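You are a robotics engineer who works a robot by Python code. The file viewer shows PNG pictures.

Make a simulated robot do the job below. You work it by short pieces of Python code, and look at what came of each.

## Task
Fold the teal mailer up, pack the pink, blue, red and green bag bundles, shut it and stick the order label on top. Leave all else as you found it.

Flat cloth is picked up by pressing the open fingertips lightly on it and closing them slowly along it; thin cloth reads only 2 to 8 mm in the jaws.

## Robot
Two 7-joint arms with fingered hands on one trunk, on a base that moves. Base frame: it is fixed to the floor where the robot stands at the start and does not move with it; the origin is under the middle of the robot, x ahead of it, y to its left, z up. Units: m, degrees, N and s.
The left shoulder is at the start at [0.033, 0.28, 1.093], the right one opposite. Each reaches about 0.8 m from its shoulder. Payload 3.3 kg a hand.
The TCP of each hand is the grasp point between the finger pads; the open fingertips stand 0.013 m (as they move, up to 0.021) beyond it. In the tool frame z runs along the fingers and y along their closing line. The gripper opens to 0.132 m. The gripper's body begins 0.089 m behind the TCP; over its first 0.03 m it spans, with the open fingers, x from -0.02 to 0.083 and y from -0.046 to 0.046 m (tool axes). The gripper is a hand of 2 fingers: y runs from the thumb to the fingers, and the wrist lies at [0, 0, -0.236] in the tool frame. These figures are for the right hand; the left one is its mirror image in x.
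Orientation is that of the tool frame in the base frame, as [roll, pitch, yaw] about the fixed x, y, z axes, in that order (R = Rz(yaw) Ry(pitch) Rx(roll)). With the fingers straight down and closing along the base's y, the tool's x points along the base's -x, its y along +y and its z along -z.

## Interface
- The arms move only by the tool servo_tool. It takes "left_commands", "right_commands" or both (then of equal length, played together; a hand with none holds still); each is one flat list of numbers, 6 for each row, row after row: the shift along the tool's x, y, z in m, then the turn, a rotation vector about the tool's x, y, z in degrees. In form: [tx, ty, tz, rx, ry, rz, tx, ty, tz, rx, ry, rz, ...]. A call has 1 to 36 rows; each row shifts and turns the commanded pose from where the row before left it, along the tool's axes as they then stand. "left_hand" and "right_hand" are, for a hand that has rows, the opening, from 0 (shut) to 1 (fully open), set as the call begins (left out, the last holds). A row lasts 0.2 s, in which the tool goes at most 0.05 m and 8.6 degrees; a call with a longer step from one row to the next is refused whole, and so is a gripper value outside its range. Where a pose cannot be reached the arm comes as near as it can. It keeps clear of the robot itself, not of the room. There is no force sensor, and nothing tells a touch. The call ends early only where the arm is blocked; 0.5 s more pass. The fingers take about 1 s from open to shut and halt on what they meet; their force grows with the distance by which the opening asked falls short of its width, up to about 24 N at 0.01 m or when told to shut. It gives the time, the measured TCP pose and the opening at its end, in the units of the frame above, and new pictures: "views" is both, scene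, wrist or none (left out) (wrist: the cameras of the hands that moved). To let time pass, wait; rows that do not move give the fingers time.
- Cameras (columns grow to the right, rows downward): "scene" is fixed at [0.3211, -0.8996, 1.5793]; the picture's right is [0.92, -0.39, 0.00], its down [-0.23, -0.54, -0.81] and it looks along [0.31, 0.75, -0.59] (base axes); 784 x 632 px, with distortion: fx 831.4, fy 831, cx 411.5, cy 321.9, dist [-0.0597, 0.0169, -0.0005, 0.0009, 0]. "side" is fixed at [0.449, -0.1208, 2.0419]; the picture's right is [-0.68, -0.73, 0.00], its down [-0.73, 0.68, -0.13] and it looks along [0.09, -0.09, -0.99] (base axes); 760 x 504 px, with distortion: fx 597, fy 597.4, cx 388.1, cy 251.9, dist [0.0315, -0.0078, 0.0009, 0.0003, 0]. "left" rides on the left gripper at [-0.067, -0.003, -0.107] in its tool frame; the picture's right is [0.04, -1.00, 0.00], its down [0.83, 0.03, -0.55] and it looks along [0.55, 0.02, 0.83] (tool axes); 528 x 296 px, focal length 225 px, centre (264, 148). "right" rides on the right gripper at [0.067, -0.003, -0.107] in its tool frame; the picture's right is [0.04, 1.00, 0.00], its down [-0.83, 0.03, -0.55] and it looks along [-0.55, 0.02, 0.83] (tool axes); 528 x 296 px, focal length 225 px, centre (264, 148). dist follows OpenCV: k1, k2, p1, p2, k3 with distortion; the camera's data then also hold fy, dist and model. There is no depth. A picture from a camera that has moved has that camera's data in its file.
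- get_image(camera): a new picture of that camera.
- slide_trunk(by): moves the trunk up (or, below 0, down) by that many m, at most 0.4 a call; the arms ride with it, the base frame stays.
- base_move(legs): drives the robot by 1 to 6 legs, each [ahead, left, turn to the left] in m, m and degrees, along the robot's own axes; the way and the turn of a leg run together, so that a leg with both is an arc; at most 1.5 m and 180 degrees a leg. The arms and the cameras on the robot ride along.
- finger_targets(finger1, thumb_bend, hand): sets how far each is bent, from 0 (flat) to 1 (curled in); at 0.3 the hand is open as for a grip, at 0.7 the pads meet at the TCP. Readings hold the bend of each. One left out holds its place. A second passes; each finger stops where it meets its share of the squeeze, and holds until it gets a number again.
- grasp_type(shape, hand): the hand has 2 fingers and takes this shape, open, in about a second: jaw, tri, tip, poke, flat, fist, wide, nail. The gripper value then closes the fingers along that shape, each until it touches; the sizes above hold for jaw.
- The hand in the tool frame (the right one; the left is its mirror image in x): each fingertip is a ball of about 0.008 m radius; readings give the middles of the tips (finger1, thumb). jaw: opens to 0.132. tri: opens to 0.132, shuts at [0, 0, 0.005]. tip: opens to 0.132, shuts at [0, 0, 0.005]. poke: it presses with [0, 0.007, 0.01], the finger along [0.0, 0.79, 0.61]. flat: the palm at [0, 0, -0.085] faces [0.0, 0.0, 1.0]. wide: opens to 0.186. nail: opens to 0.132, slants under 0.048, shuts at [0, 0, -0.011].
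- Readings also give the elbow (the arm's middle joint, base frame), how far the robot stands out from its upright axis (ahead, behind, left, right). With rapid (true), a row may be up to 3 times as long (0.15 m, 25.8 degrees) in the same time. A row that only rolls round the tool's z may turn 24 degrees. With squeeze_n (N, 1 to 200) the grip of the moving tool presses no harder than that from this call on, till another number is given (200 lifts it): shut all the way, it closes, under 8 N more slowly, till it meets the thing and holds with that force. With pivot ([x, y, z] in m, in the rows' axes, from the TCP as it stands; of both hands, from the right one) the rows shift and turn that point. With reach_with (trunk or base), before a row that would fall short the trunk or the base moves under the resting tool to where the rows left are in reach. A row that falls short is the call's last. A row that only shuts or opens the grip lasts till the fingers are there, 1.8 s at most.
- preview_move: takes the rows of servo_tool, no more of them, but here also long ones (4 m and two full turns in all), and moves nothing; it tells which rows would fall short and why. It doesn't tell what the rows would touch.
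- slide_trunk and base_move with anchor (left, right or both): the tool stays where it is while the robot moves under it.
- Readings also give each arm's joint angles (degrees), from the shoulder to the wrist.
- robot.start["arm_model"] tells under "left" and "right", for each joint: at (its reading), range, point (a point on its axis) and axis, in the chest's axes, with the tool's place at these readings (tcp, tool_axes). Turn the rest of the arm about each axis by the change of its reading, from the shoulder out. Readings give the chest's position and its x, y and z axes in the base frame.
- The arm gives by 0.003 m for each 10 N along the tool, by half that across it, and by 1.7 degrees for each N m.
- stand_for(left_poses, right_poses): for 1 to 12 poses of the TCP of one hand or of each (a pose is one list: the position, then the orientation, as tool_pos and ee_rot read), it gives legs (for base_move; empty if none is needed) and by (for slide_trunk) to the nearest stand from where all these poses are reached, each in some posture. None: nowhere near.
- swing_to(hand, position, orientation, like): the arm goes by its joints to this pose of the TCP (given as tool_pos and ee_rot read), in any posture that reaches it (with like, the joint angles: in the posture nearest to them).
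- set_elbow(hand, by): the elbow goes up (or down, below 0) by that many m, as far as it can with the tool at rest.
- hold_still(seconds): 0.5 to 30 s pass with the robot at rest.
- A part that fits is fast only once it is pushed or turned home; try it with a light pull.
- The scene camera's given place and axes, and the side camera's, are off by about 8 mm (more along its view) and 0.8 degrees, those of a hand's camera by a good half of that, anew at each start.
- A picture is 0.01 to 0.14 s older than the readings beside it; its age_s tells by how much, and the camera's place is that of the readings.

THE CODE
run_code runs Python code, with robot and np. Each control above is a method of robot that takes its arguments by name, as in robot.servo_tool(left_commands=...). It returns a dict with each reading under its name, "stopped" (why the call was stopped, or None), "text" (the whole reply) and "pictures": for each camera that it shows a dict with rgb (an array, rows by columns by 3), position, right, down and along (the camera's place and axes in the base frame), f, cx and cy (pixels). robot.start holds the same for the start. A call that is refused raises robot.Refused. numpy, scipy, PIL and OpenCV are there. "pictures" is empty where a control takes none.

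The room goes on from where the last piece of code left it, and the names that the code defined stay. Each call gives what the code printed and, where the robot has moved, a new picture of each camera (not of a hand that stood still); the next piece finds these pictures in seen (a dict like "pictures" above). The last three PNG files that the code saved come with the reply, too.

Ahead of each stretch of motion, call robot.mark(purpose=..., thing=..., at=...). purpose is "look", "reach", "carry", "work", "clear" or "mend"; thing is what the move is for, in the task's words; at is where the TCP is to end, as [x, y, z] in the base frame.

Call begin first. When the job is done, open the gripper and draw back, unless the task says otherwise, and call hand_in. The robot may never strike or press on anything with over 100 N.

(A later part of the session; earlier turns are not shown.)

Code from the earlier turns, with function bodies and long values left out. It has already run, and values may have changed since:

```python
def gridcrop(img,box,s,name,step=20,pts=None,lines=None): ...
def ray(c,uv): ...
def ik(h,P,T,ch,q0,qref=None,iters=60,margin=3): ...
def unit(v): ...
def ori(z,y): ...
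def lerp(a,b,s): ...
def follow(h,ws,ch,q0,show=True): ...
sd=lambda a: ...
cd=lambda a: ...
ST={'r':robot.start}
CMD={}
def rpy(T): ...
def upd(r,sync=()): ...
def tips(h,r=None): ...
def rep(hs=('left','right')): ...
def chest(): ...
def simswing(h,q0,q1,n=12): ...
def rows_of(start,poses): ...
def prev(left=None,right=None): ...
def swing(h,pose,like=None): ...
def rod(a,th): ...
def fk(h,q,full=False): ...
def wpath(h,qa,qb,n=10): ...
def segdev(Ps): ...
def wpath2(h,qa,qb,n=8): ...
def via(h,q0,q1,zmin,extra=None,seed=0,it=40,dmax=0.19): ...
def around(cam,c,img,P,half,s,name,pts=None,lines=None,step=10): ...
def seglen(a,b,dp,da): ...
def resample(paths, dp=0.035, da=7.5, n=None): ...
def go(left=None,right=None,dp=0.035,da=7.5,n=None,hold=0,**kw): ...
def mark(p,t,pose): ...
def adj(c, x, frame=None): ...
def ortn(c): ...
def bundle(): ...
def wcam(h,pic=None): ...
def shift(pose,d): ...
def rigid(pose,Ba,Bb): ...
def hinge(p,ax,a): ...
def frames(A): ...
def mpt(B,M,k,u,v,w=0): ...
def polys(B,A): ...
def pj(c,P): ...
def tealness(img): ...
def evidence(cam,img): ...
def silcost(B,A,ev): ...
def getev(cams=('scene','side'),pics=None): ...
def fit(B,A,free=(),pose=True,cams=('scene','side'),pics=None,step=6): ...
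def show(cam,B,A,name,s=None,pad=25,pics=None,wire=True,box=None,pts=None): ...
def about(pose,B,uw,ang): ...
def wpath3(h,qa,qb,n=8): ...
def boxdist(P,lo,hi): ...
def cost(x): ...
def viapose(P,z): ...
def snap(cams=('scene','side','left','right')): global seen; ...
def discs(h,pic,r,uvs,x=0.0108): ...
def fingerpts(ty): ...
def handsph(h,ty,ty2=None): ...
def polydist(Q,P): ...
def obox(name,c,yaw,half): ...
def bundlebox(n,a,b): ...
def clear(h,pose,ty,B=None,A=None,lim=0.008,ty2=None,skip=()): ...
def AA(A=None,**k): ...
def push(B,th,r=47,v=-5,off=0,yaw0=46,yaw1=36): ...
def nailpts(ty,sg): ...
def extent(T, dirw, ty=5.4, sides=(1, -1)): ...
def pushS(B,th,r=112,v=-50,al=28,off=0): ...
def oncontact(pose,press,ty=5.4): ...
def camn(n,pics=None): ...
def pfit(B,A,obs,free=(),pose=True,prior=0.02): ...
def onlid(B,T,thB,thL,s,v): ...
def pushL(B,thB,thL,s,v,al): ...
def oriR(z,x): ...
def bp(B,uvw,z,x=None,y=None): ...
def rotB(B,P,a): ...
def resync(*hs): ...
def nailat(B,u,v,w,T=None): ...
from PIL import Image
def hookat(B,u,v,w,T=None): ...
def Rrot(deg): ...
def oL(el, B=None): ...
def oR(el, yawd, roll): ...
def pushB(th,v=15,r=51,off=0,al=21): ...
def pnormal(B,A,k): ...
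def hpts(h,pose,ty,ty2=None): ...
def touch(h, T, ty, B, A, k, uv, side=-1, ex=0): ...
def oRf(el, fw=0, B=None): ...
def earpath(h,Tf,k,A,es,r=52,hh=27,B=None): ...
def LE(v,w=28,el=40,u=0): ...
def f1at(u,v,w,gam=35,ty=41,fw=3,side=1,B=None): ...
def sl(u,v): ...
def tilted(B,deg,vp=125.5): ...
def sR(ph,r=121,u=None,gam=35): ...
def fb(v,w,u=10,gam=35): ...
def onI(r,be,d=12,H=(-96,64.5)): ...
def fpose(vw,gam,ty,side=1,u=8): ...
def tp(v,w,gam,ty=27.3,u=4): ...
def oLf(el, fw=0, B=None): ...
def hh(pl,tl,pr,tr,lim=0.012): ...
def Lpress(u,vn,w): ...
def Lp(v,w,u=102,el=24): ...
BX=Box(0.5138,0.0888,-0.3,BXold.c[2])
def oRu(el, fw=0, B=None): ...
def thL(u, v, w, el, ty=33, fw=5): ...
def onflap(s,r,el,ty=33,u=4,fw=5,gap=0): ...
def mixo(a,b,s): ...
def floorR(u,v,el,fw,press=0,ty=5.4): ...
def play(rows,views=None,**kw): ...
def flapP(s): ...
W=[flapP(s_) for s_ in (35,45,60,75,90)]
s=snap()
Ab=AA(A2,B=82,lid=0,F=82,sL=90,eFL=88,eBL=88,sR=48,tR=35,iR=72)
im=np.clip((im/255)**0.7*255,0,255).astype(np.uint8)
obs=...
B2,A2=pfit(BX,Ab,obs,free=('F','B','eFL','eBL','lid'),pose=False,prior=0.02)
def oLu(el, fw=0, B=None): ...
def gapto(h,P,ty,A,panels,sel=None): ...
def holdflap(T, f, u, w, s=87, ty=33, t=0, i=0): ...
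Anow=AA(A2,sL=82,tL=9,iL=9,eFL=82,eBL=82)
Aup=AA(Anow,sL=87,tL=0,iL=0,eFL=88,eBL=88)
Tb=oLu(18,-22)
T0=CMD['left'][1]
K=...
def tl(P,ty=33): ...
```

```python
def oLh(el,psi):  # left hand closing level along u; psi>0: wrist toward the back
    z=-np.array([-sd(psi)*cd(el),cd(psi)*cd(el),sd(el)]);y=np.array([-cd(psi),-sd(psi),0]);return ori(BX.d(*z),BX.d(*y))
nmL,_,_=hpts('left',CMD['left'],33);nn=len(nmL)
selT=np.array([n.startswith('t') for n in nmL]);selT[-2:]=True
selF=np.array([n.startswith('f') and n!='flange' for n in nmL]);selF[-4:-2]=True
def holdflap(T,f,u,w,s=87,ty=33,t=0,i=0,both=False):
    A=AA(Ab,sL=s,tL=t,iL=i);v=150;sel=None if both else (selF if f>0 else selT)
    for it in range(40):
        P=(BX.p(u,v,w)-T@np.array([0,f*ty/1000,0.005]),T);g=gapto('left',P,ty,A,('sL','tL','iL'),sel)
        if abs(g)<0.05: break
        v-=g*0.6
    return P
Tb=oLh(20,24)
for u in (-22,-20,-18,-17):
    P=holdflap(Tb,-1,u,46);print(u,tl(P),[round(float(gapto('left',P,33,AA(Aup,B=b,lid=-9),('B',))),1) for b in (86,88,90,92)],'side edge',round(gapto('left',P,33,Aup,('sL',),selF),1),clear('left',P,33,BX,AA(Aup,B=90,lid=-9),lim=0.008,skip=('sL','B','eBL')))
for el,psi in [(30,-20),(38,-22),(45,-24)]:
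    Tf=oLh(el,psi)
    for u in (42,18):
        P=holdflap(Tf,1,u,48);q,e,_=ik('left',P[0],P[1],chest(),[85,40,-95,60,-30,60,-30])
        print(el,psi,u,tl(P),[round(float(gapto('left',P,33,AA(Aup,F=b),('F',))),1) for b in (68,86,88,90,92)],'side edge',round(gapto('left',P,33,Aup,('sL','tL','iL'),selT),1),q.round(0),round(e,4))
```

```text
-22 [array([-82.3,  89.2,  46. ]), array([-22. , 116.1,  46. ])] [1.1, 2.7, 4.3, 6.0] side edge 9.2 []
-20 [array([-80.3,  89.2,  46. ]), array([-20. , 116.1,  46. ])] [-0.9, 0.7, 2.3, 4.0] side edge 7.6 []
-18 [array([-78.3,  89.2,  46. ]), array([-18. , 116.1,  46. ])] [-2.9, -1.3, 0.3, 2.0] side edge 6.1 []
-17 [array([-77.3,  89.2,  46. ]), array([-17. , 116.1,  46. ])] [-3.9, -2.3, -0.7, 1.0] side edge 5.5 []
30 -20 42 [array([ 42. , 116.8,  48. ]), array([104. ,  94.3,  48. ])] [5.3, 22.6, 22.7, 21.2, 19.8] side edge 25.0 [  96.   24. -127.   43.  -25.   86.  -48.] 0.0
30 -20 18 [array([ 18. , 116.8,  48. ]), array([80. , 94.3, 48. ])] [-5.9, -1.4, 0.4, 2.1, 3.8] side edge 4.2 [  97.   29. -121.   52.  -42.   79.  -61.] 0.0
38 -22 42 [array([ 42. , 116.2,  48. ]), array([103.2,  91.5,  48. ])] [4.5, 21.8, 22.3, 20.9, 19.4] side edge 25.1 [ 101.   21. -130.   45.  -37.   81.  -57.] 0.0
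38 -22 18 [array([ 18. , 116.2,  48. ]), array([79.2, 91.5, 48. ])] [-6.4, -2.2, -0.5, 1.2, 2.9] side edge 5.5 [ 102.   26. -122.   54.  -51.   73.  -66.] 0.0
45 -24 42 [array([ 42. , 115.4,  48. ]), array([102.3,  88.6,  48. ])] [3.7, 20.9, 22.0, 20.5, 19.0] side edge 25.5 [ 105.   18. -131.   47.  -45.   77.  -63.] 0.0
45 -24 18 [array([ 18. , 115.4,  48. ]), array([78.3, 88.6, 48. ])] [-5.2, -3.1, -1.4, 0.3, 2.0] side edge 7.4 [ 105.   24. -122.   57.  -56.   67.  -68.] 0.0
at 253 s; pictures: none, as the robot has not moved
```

```python
T0=CMD['left'][1]
K=[holdflap(mixo(T0,Tb,0.3),-1,0,88,85,t=4,i=4),holdflap(mixo(T0,Tb,0.6),-1,-20,62,86),holdflap(mixo(T0,Tb,0.82),-1,-38,52),holdflap(Tb,-1,-43,46)]
KB=holdflap(Tb,-1,-16,46)
ok=True
for a,b in zip([CMD['left']]+K[:-1],K):
    for f in (0.33,0.66,1):
        P=lerp(a,b,f);c=clear('left',P,33,BX,Aup,skip=('sL','tL','iL','eBL','eFL'),lim=0.005);g=gapto('left',P,33,Aup,('sL','tL','iL'))
        if c or abs(g)>2: print(tl(P),round(g,1),c)
pv=prev(left=K+[KB])
if 'every row' in pv['text']:
    mark('mend','teal mailer: push the back wall upright again',KB)
    rows=resample({'left':[CMD['left']]+K},0.02,7.5)['left']+resample({'left':[K[-1],KB]},0.007,7.5)['left']+[KB]*8
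    r=play({'left':rows})
    rep();print([BX.loc(p).round(1) for p in tips('left')],[BX.loc(p).round(1) for p in tips('right')])
    s=snap()
    Image.fromarray(np.vstack([s['right']['rgb'],s['left']['rgb']])).resize((1056,1184),Image.BICUBIC).save('a.png')
    show('side',BX,AA(Aup,B=91,lid=-10),'b.png',wire=True)
```

```text
every row is in reach
left fingertips at the last pose, as now bent (base frame): [[0.438, 0.177, 0.857], [0.499, 0.206, 0.858]]
left [0.4656 0.1963 0.859 ]  dev mm [-0.7  0.3  1.2] deg [ 0.1  0.2 -0.2] gap 0.0476 q [74.9, 78.9, -105.1, 128.3, -2.2, 10.6, -29.5] tips [[0.0002, 0.0339, 0.0056], [0.0001, -0.0306, 0.0054]]
right [0.5128 0.0941 0.8259]  dev mm [-1.8  1.7  5.6] deg [ 1.1 -0.1 -0.1] gap 0.0 q [98.0, -2.1, -94.2, 93.8, -64.6, -15.9, 7.8] tips [[-0.0004, 0.0052, 0.0036], [0.0, -0.0038, 0.0037]]
[array([-77.6,  88.7,  47.2]), array([-18.7, 114.9,  47.1])] [array([-4.9,  7.6, 11.4]), array([ 3.7,  6.2, 13.6])]
at 259 s; pictures: scene, left, side, a.png, b.png
```

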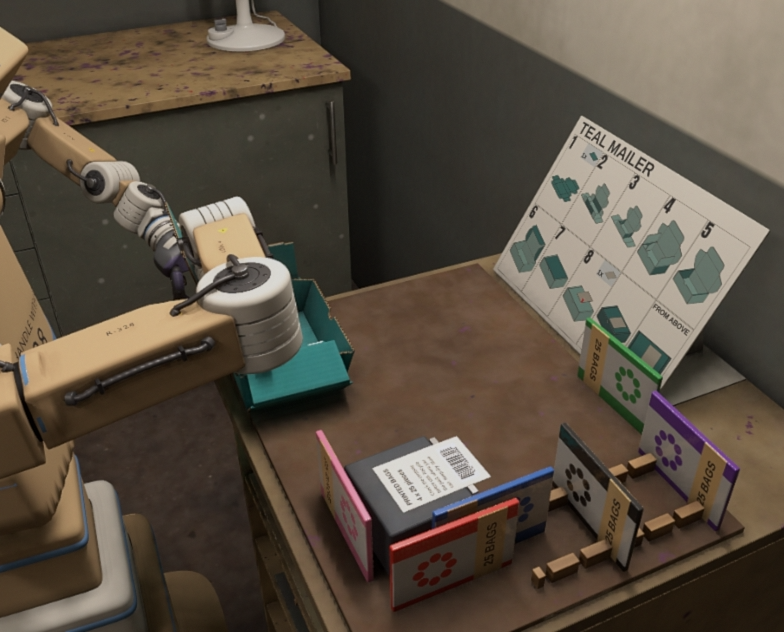

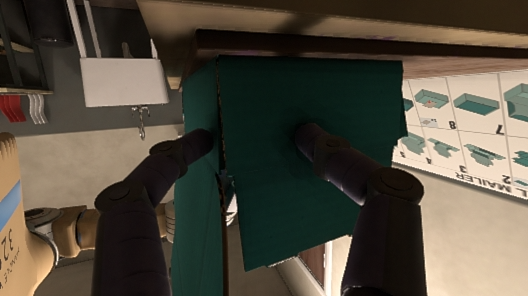

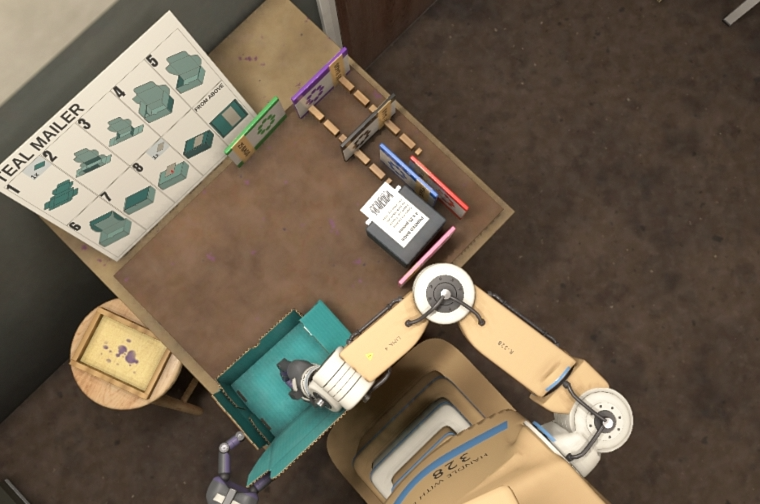

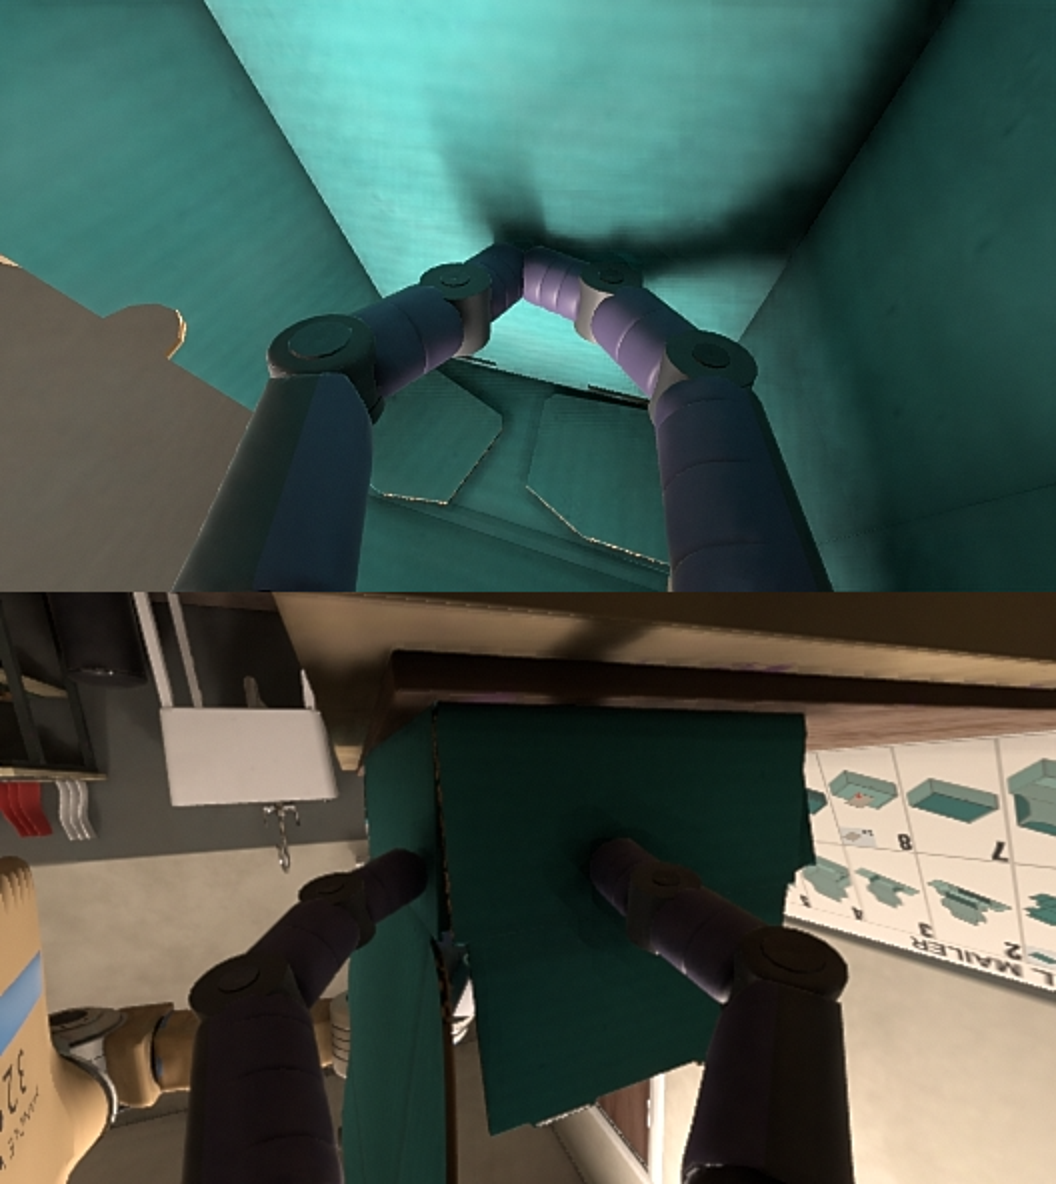

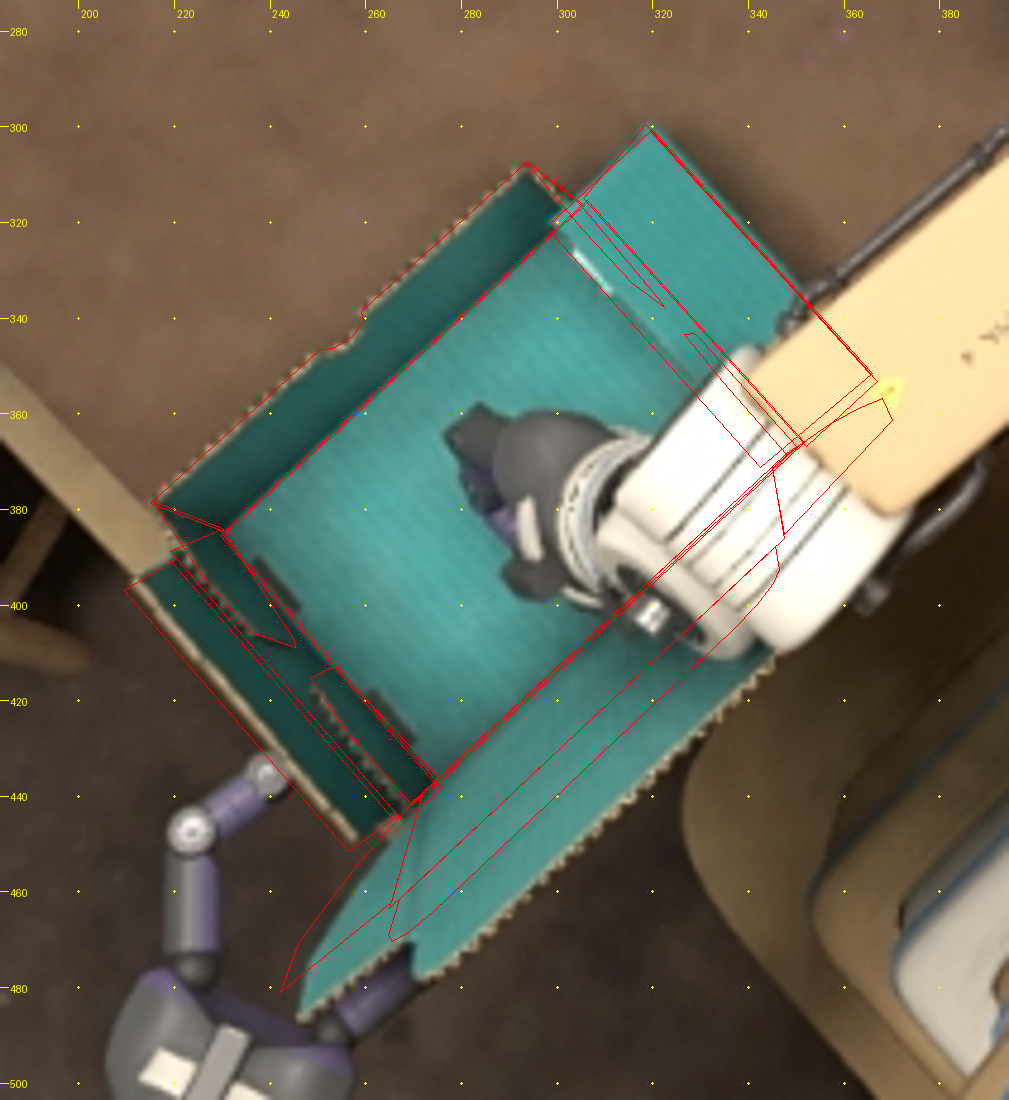

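```python
Tf=oLh(38,-22)
K=[holdflap(oLh(21,12),-1,-19,46),holdflap(oLh(22,-3),-1,-16,46),holdflap(oLh(28,-3),-1,45,47),holdflap(oLh(30,2),1,-5,47),holdflap(oLh(33,1),1,36,48),holdflap(oLh(36,-10),1,42,48),holdflap(Tf,1,42,48)]
KF=holdflap(Tf,1,15.5,48)
Aq=AA(Aup,B=89,lid=-8)
for a,b in zip([CMD['left']]+K[:-1],K):
    for f in (0.33,0.66,1):
        P=lerp(a,b,f);c=clear('left',P,33,BX,Aq,skip=('sL','tL','iL','eBL'),lim=0.003);g=gapto('left',P,33,Aq,('sL','tL','iL'))
        if c or abs(g)>1.5: print(tl(P),round(g,1),c)
pv=prev(left=K+[KF])
if 'every row' in pv['text']:
    HR2=floorR(6,10,68,-12,10)
    mark('mend','teal mailer: push the front wall upright again',KF)
    rows=[CMD['left']]*10+resample({'left':[CMD['left']]+K},0.025,7.5)['left']+resample({'left':[K[-1],KF]},0.007,7.5)['left']+[KF]*3
    rr=resample({'right':[CMD['right'],HR2]},n=6)['right'];rr+=[HR2]*(len(rows)-6)
    print(len(rows))
    r=play({'left':rows,'right':rr})
    rep();print([BX.loc(p).round(1) for p in tips('left')],[BX.loc(p).round(1) for p in tips('right')])
    s=snap()
    Image.fromarray(np.vstack([s['right']['rgb'],s['left']['rgb']])).resize((1056,1184),Image.BICUBIC).save('a.png')
    show('side',BX,AA(Aup,B=88,lid=-8,F=90),'b.png',wire=True)
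```

```text
[array([-78.8,  94.1,  46. ]), array([-16.8, 116.7,  46. ])] -0.0 ['B/ftip 1']
every row is in reach
left fingertips at the last pose, as now bent (base frame): [[0.529, 0.205, 0.859], [0.588, 0.181, 0.859]]
29
left [0.5643 0.1948 0.8626]  dev mm [ 2.4 -1.2  1.4] deg [ 0.2 -0.1  0.2] gap 0.0509 q [104.4, 28.9, -126.6, 61.2, -35.2, 71.6, -53.0] tips [[0.0, 0.0324, 0.0049], [0.0005, -0.0342, 0.0052]]
right [0.5137 0.0932 0.8278]  dev mm [-2.4  0.9  7.8] deg [ 1.  -0.2 -0.2] gap 0.0 q [97.9, -1.9, -93.2, 89.2, -64.3, -9.0, 3.1] tips [[-0.0004, 0.0052, 0.0036], [0.0, -0.0038, 0.0037]]
[array([ 18.4, 114.7,  49.4]), array([80.1, 89.5, 49.7])] [array([-4.4,  6.6, 13.6]), array([ 4.4,  5.5, 15.1])]
at 265 s; pictures: scene, right, left, side, a.png, b.png
```

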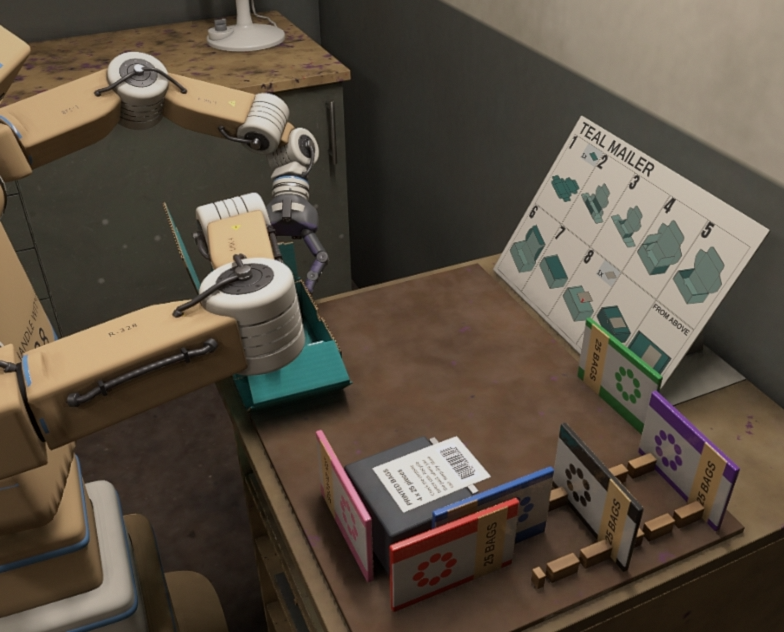

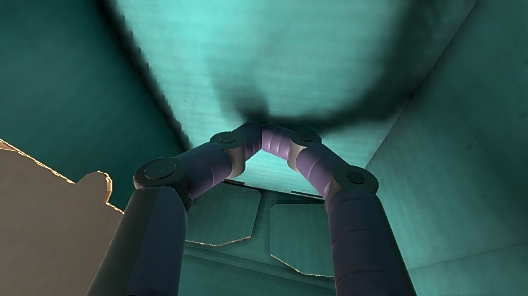

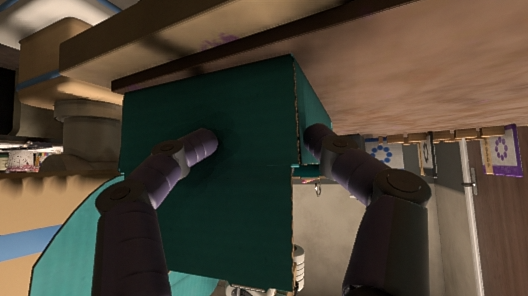

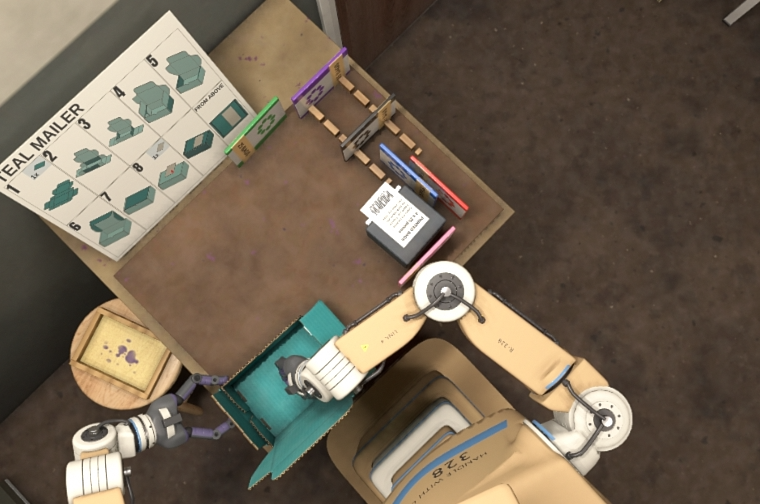

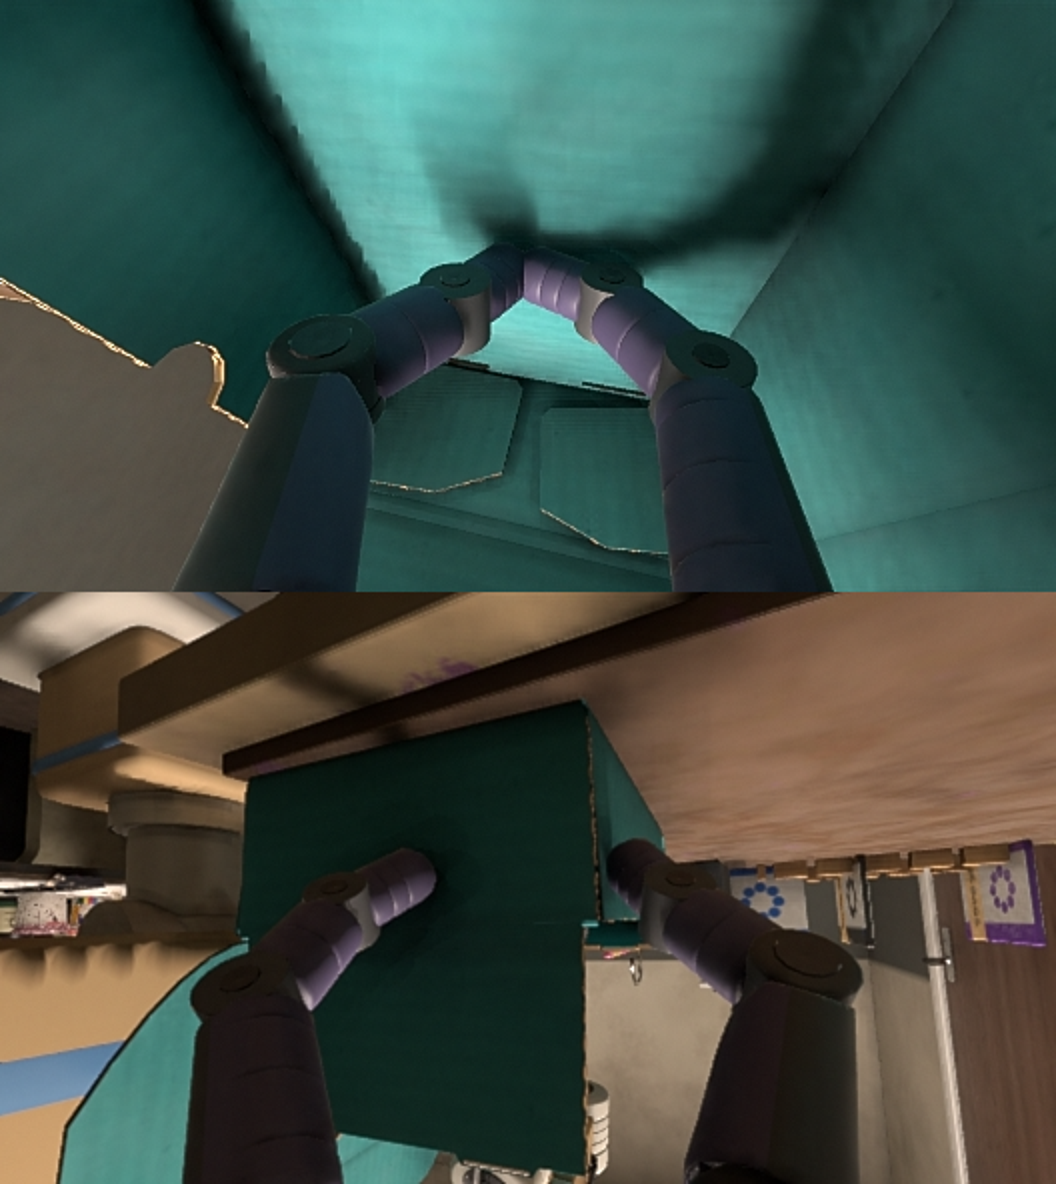

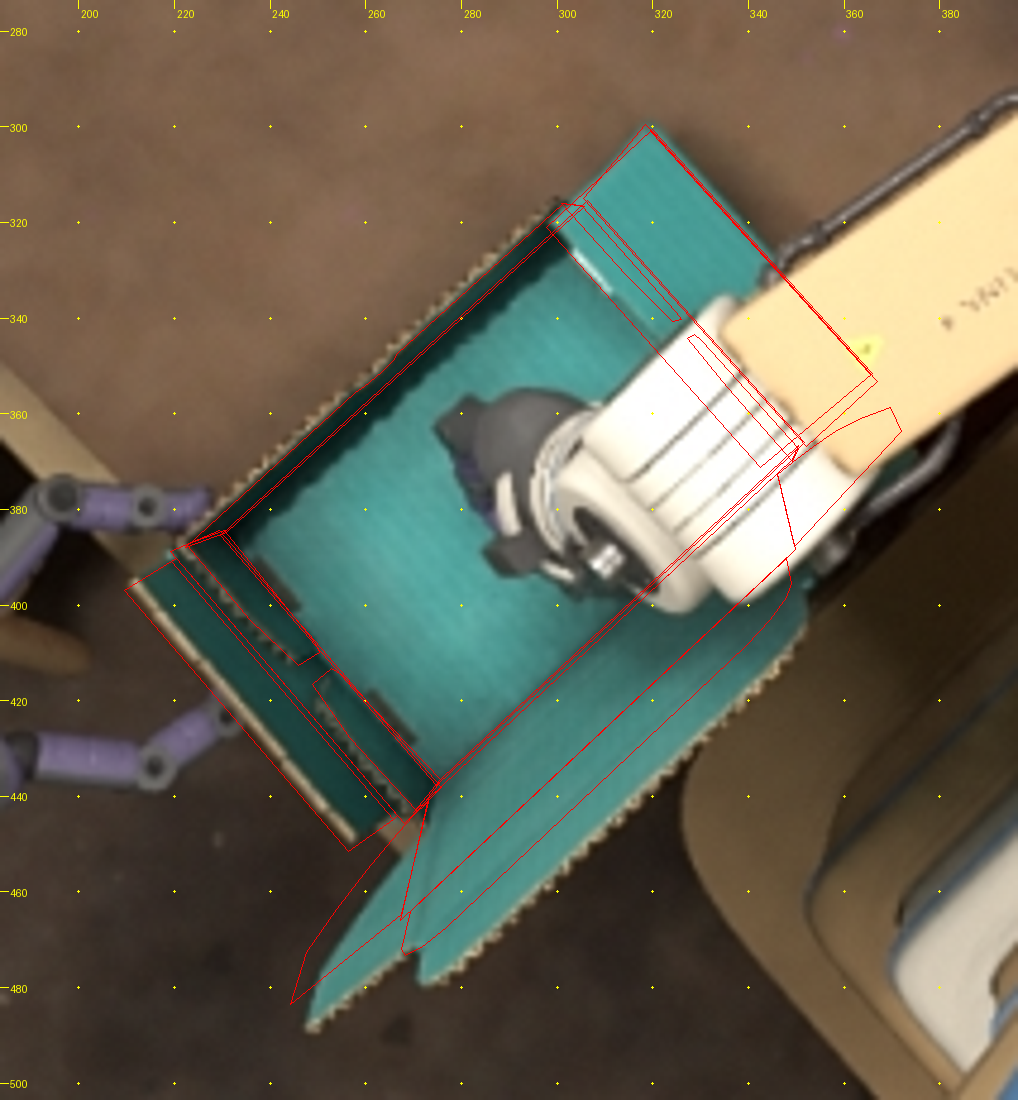

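```python
im=seen['right']['rgb'].astype(float);im=np.clip((im/255)**0.7*255,0,255).astype(np.uint8)
gridcrop(im,(175,170,345,296),8,'b.png',step=10)
c=wcam('right',seen['right'])
def onv(c,uv,v):
    d=ray(c,uv);p=BX.loc(c['pos']);dd=BX.R.T@d;return p+dd*(v-p[1])/dd[1]
globals()['onv']=onv
```

```text
at 265 s; pictures: b.png
```

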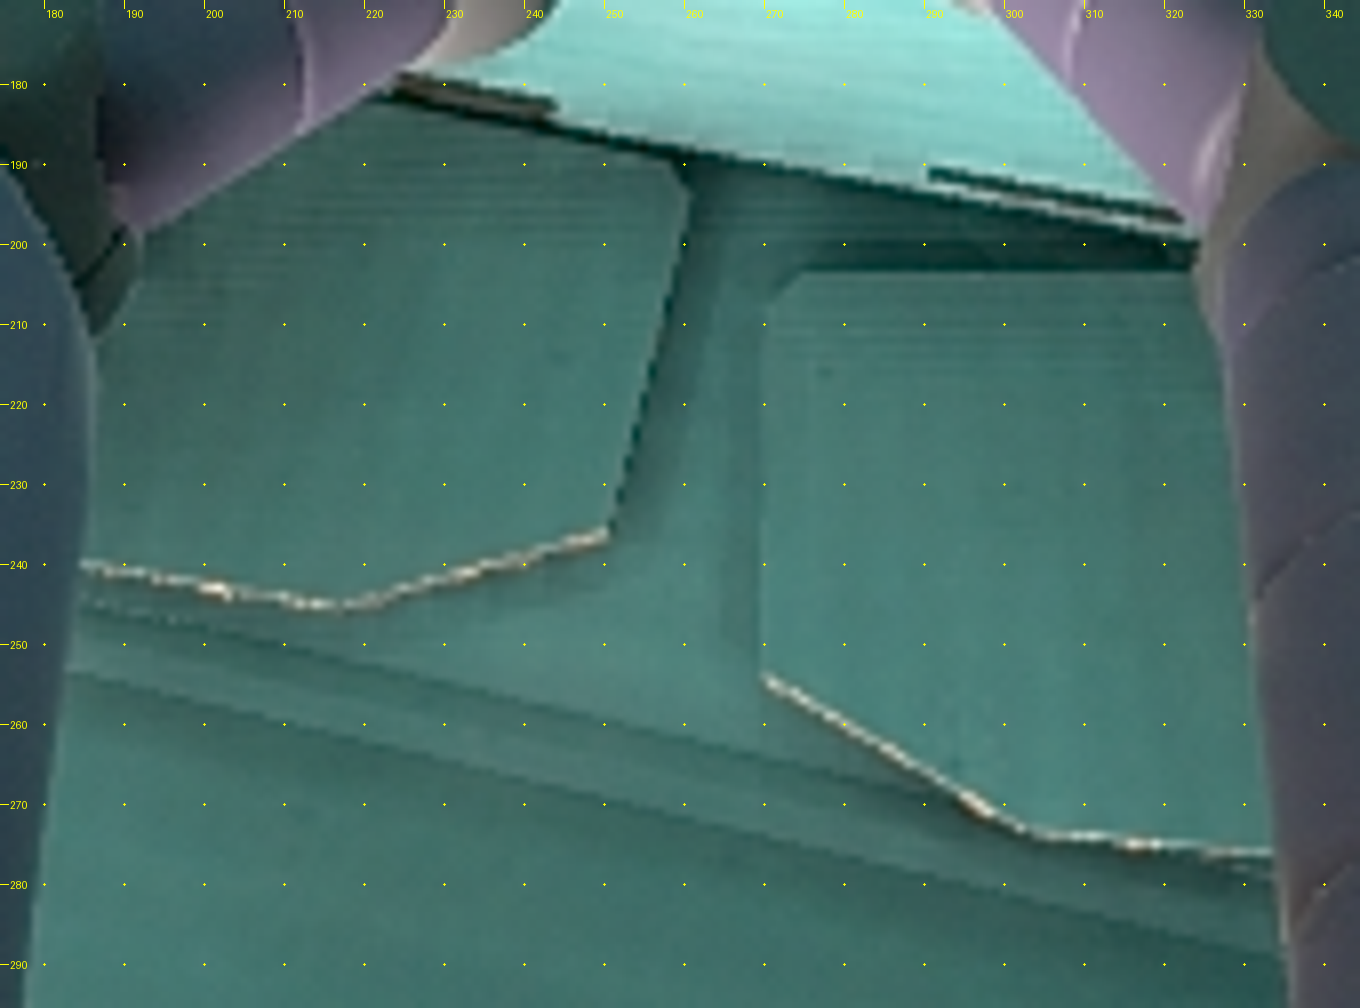

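```python
SC=94
KF2=holdflap(Tf,1,14.5,48,SC)
K=[holdflap(oLh(36,-12),1,17,48,SC),holdflap(oLh(33,2),1,15,48,SC),holdflap(oLh(30,1.5),1,-12,48,SC),holdflap(oLh(28,-1.5),-1,42,48,SC)]
for a,b in zip([KF2]+K[:-1],K):
    for f in (0.33,0.66,1):
        P=lerp(a,b,f);print(tl(P),round(gapto('left',P,33,AA(Aq,sL=SC),('sL','tL','iL')),1),round(gapto('left',P,33,AA(Aq,F=90),('F','eFL'),selT),1))
HR3=floorR(6,10,68,-12,13)
mark('mend','teal mailer: keep the side wall pressed on the ears',K[-1])
rows=resample({'left':[CMD['left'],KF2]},n=3)['left']+[KF2]*2+resample({'left':[KF2]+K},0.02,6)['left']
rr=resample({'right':[CMD['right'],HR3]},n=1)['right'];rr+=[HR3]*(len(rows)-1)
r=play({'left':rows,'right':rr})
rep();print([BX.loc(p).round(1) for p in tips('left')],[BX.loc(p).round(1) for p in tips('right')])
s=snap()
def earsview(name='a.png'):
    im=seen['right']['rgb'].astype(float);im=np.clip((im/255)**0.7*255,0,255).astype(np.uint8)
    gridcrop(im,(175,170,345,296),7,name,step=10)
earsview()
show('side',BX,AA(Aup,B=80,lid=-4,F=90,sL=91),'b.png',wire=True)
```

```text
[array([ 15.2, 111.1,  48. ]), array([77.7, 89.9, 48. ])] 0.0 -0.2
[array([ 16. , 111.6,  48. ]), array([79.7, 94.1, 48. ])] 0.0 1.7
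[array([ 17. , 112.2,  48. ]), array([81.6, 98.4, 48. ])] 0.0 3.0
[array([ 16.1, 112.7,  48. ]), array([ 81.6, 104.2,  48. ])] -0.1 3.7
[array([ 15.5, 113.2,  48. ]), array([ 81.4, 110. ,  48. ])] -0.1 6.4
[array([ 15. , 113.8,  48. ]), array([ 81. , 116.1,  48. ])] 0.0 10.4
[array([  6.1, 113.8,  48. ]), array([ 72.1, 115.9,  48. ])] 0.0 6.1
[array([ -2.8, 113.8,  48. ]), array([ 63.2, 115.7,  48. ])] 0.0 0.8
[array([-12. , 113.7,  48. ]), array([ 54. , 115.5,  48. ])] 0.0 0.8
[array([-16. , 114.3,  48. ]), array([ 50. , 114.9,  48. ])] 0.7 0.0
[array([-19.9, 114.9,  48. ]), array([ 46.1, 114.3,  48. ])] 0.7 -0.8
[array([-24. , 115.4,  48. ]), array([ 42. , 113.7,  48. ])] 0.0 -0.6
left [0.5258 0.2082 0.8629]  dev mm [2.3 0.5 2.5] deg [0.4 0.1 0.6] gap 0.0506 q [94.3, 58.0, -108.0, 94.1, -26.9, 45.8, -35.6] tips [[-0.0006, 0.033, 0.0064], [0.0004, -0.035, 0.0045]]
right [0.5135 0.0931 0.8274]  dev mm [-2.6  0.8 10.4] deg [ 1.  -0.3 -0.2] gap 0.0 q [98.0, -1.5, -93.0, 89.6, -64.3, -9.0, 3.1] tips [[0.0, 0.0049, 0.0029], [0.0, -0.0038, 0.0037]]
[array([-21.7, 114.6,  49.3]), array([ 46.3, 114.8,  51. ])] [array([-4.5,  5.8, 13.7]), array([ 4.2,  5.4, 14.7])]
at 267 s; pictures: scene, left, side, a.png, b.png
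```

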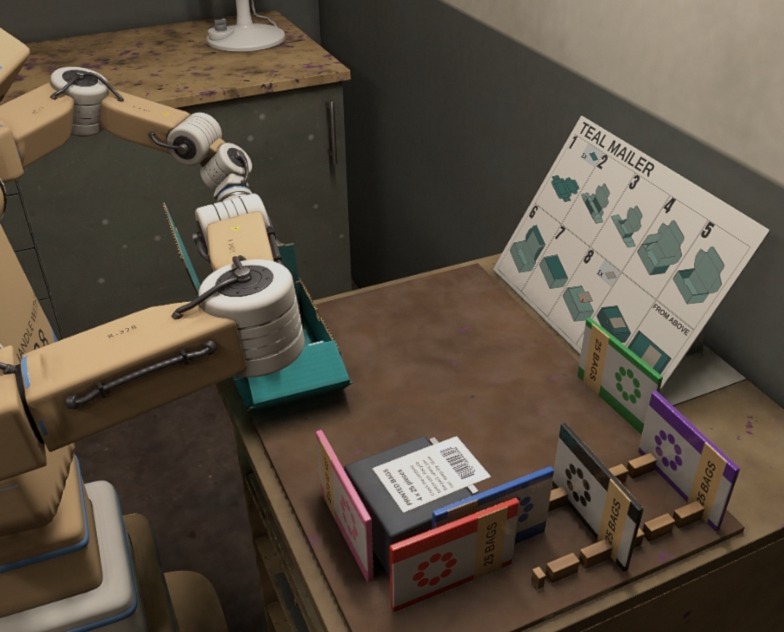

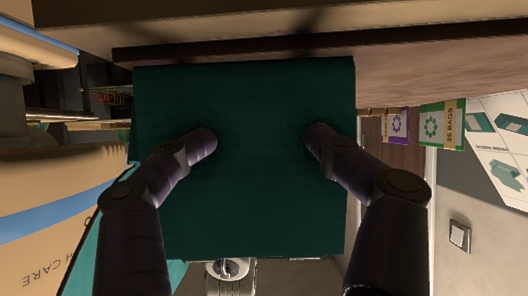

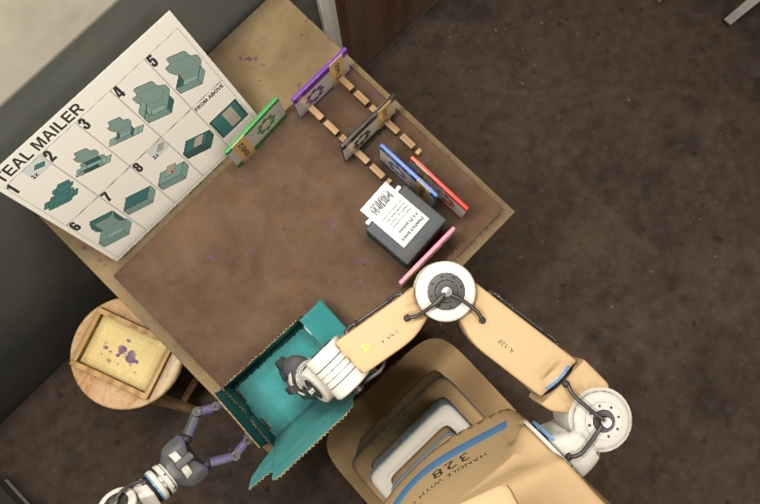

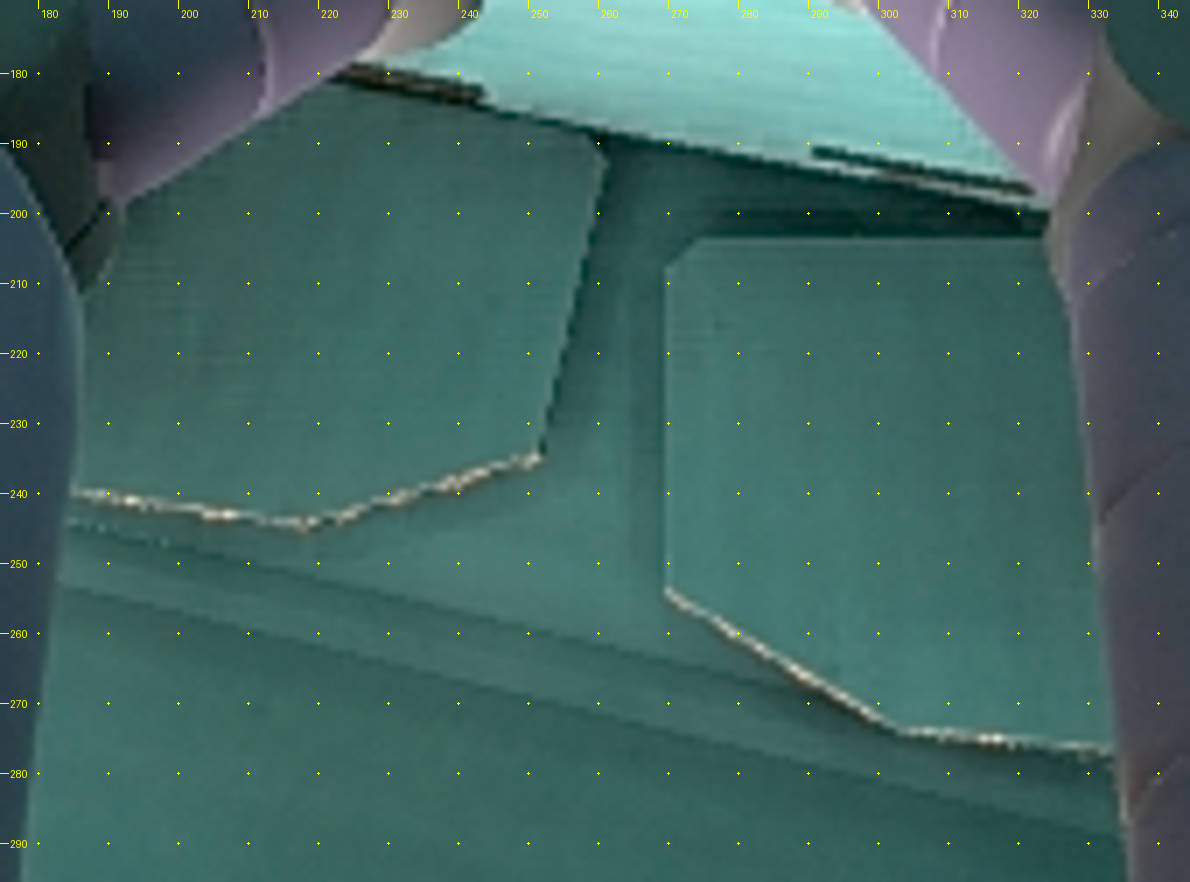

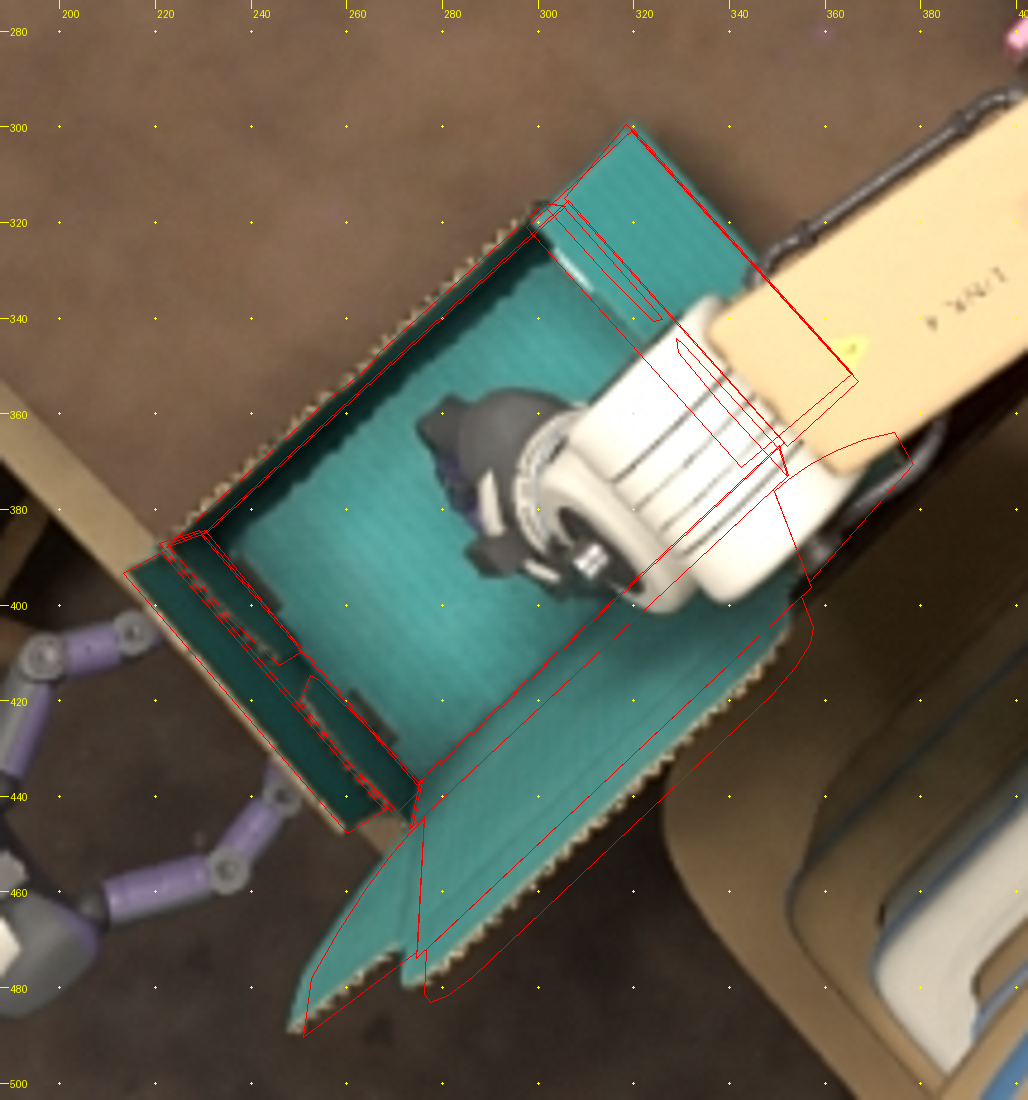

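```python
K=[holdflap(oLh(24,-1.5),-1,-10,47,94),holdflap(oLh(22,-1),-1,-28,46,93.5),holdflap(oLh(21,11),-1,-32,46,93),holdflap(Tb,-1,-33,46,92.5)]
KB=holdflap(Tb,-1,-14,46,92.5)
Aq=AA(Aup,B=80,lid=-4,F=90,sL=91)
for a,b in zip([CMD['left']]+K[:-1],K):
    for f in (0.33,0.66,1):
        P=lerp(a,b,f);c=clear('left',P,33,BX,Aq,skip=('sL','tL','iL'),lim=0.002)
        if c: print(tl(P),c)
mark('mend','teal mailer: push the back wall upright again',KB)
rows=resample({'left':[CMD['left']]+K},0.022,7)['left']+resample({'left':[K[-1],KB]},0.007,7.5)['left']+[KB]*1
r=play({'left':rows})
rep();print([BX.loc(p).round(1) for p in tips('left')],[BX.loc(p).round(1) for p in tips('right')])
s=snap()
earsview()
show('side',BX,AA(Aup,B=90,lid=-6,F=90,sL=91),'b.png',wire=True)
```

```text
[array([-94.7,  89.9,  46. ]), array([-32.5, 112. ,  46. ])] ['eBL/ttip 2']
[array([-93.3,  84.6,  46. ]), array([-33. , 111.4,  46. ])] ['eBL/ttip 1']
left [0.4663 0.1928 0.8597]  dev mm [-2.   1.5  1.9] deg [ 0.1 -0.   0.3] gap 0.0526 q [76.3, 78.2, -106.2, 128.7, -1.8, 9.5, -29.1] tips [[-0.0009, 0.0358, 0.0054], [0.0005, -0.0327, 0.0053]]
right [0.5136 0.093  0.8274]  dev mm [-2.5  0.7 10.4] deg [ 1.  -0.4 -0.3] gap 0.0 q [97.9, -1.4, -93.1, 89.3, -64.1, -8.9, 2.8] tips [[0.0, 0.0049, 0.0029], [0.0, -0.0038, 0.0037]]
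[array([-78.7,  84.7,  46.9]), array([-16.1, 112.5,  48.3])] [array([-4.4,  5.7, 13.7]), array([ 4.3,  5.3, 14.7])]
at 270 s; pictures: scene, left, side, a.png, b.png
```

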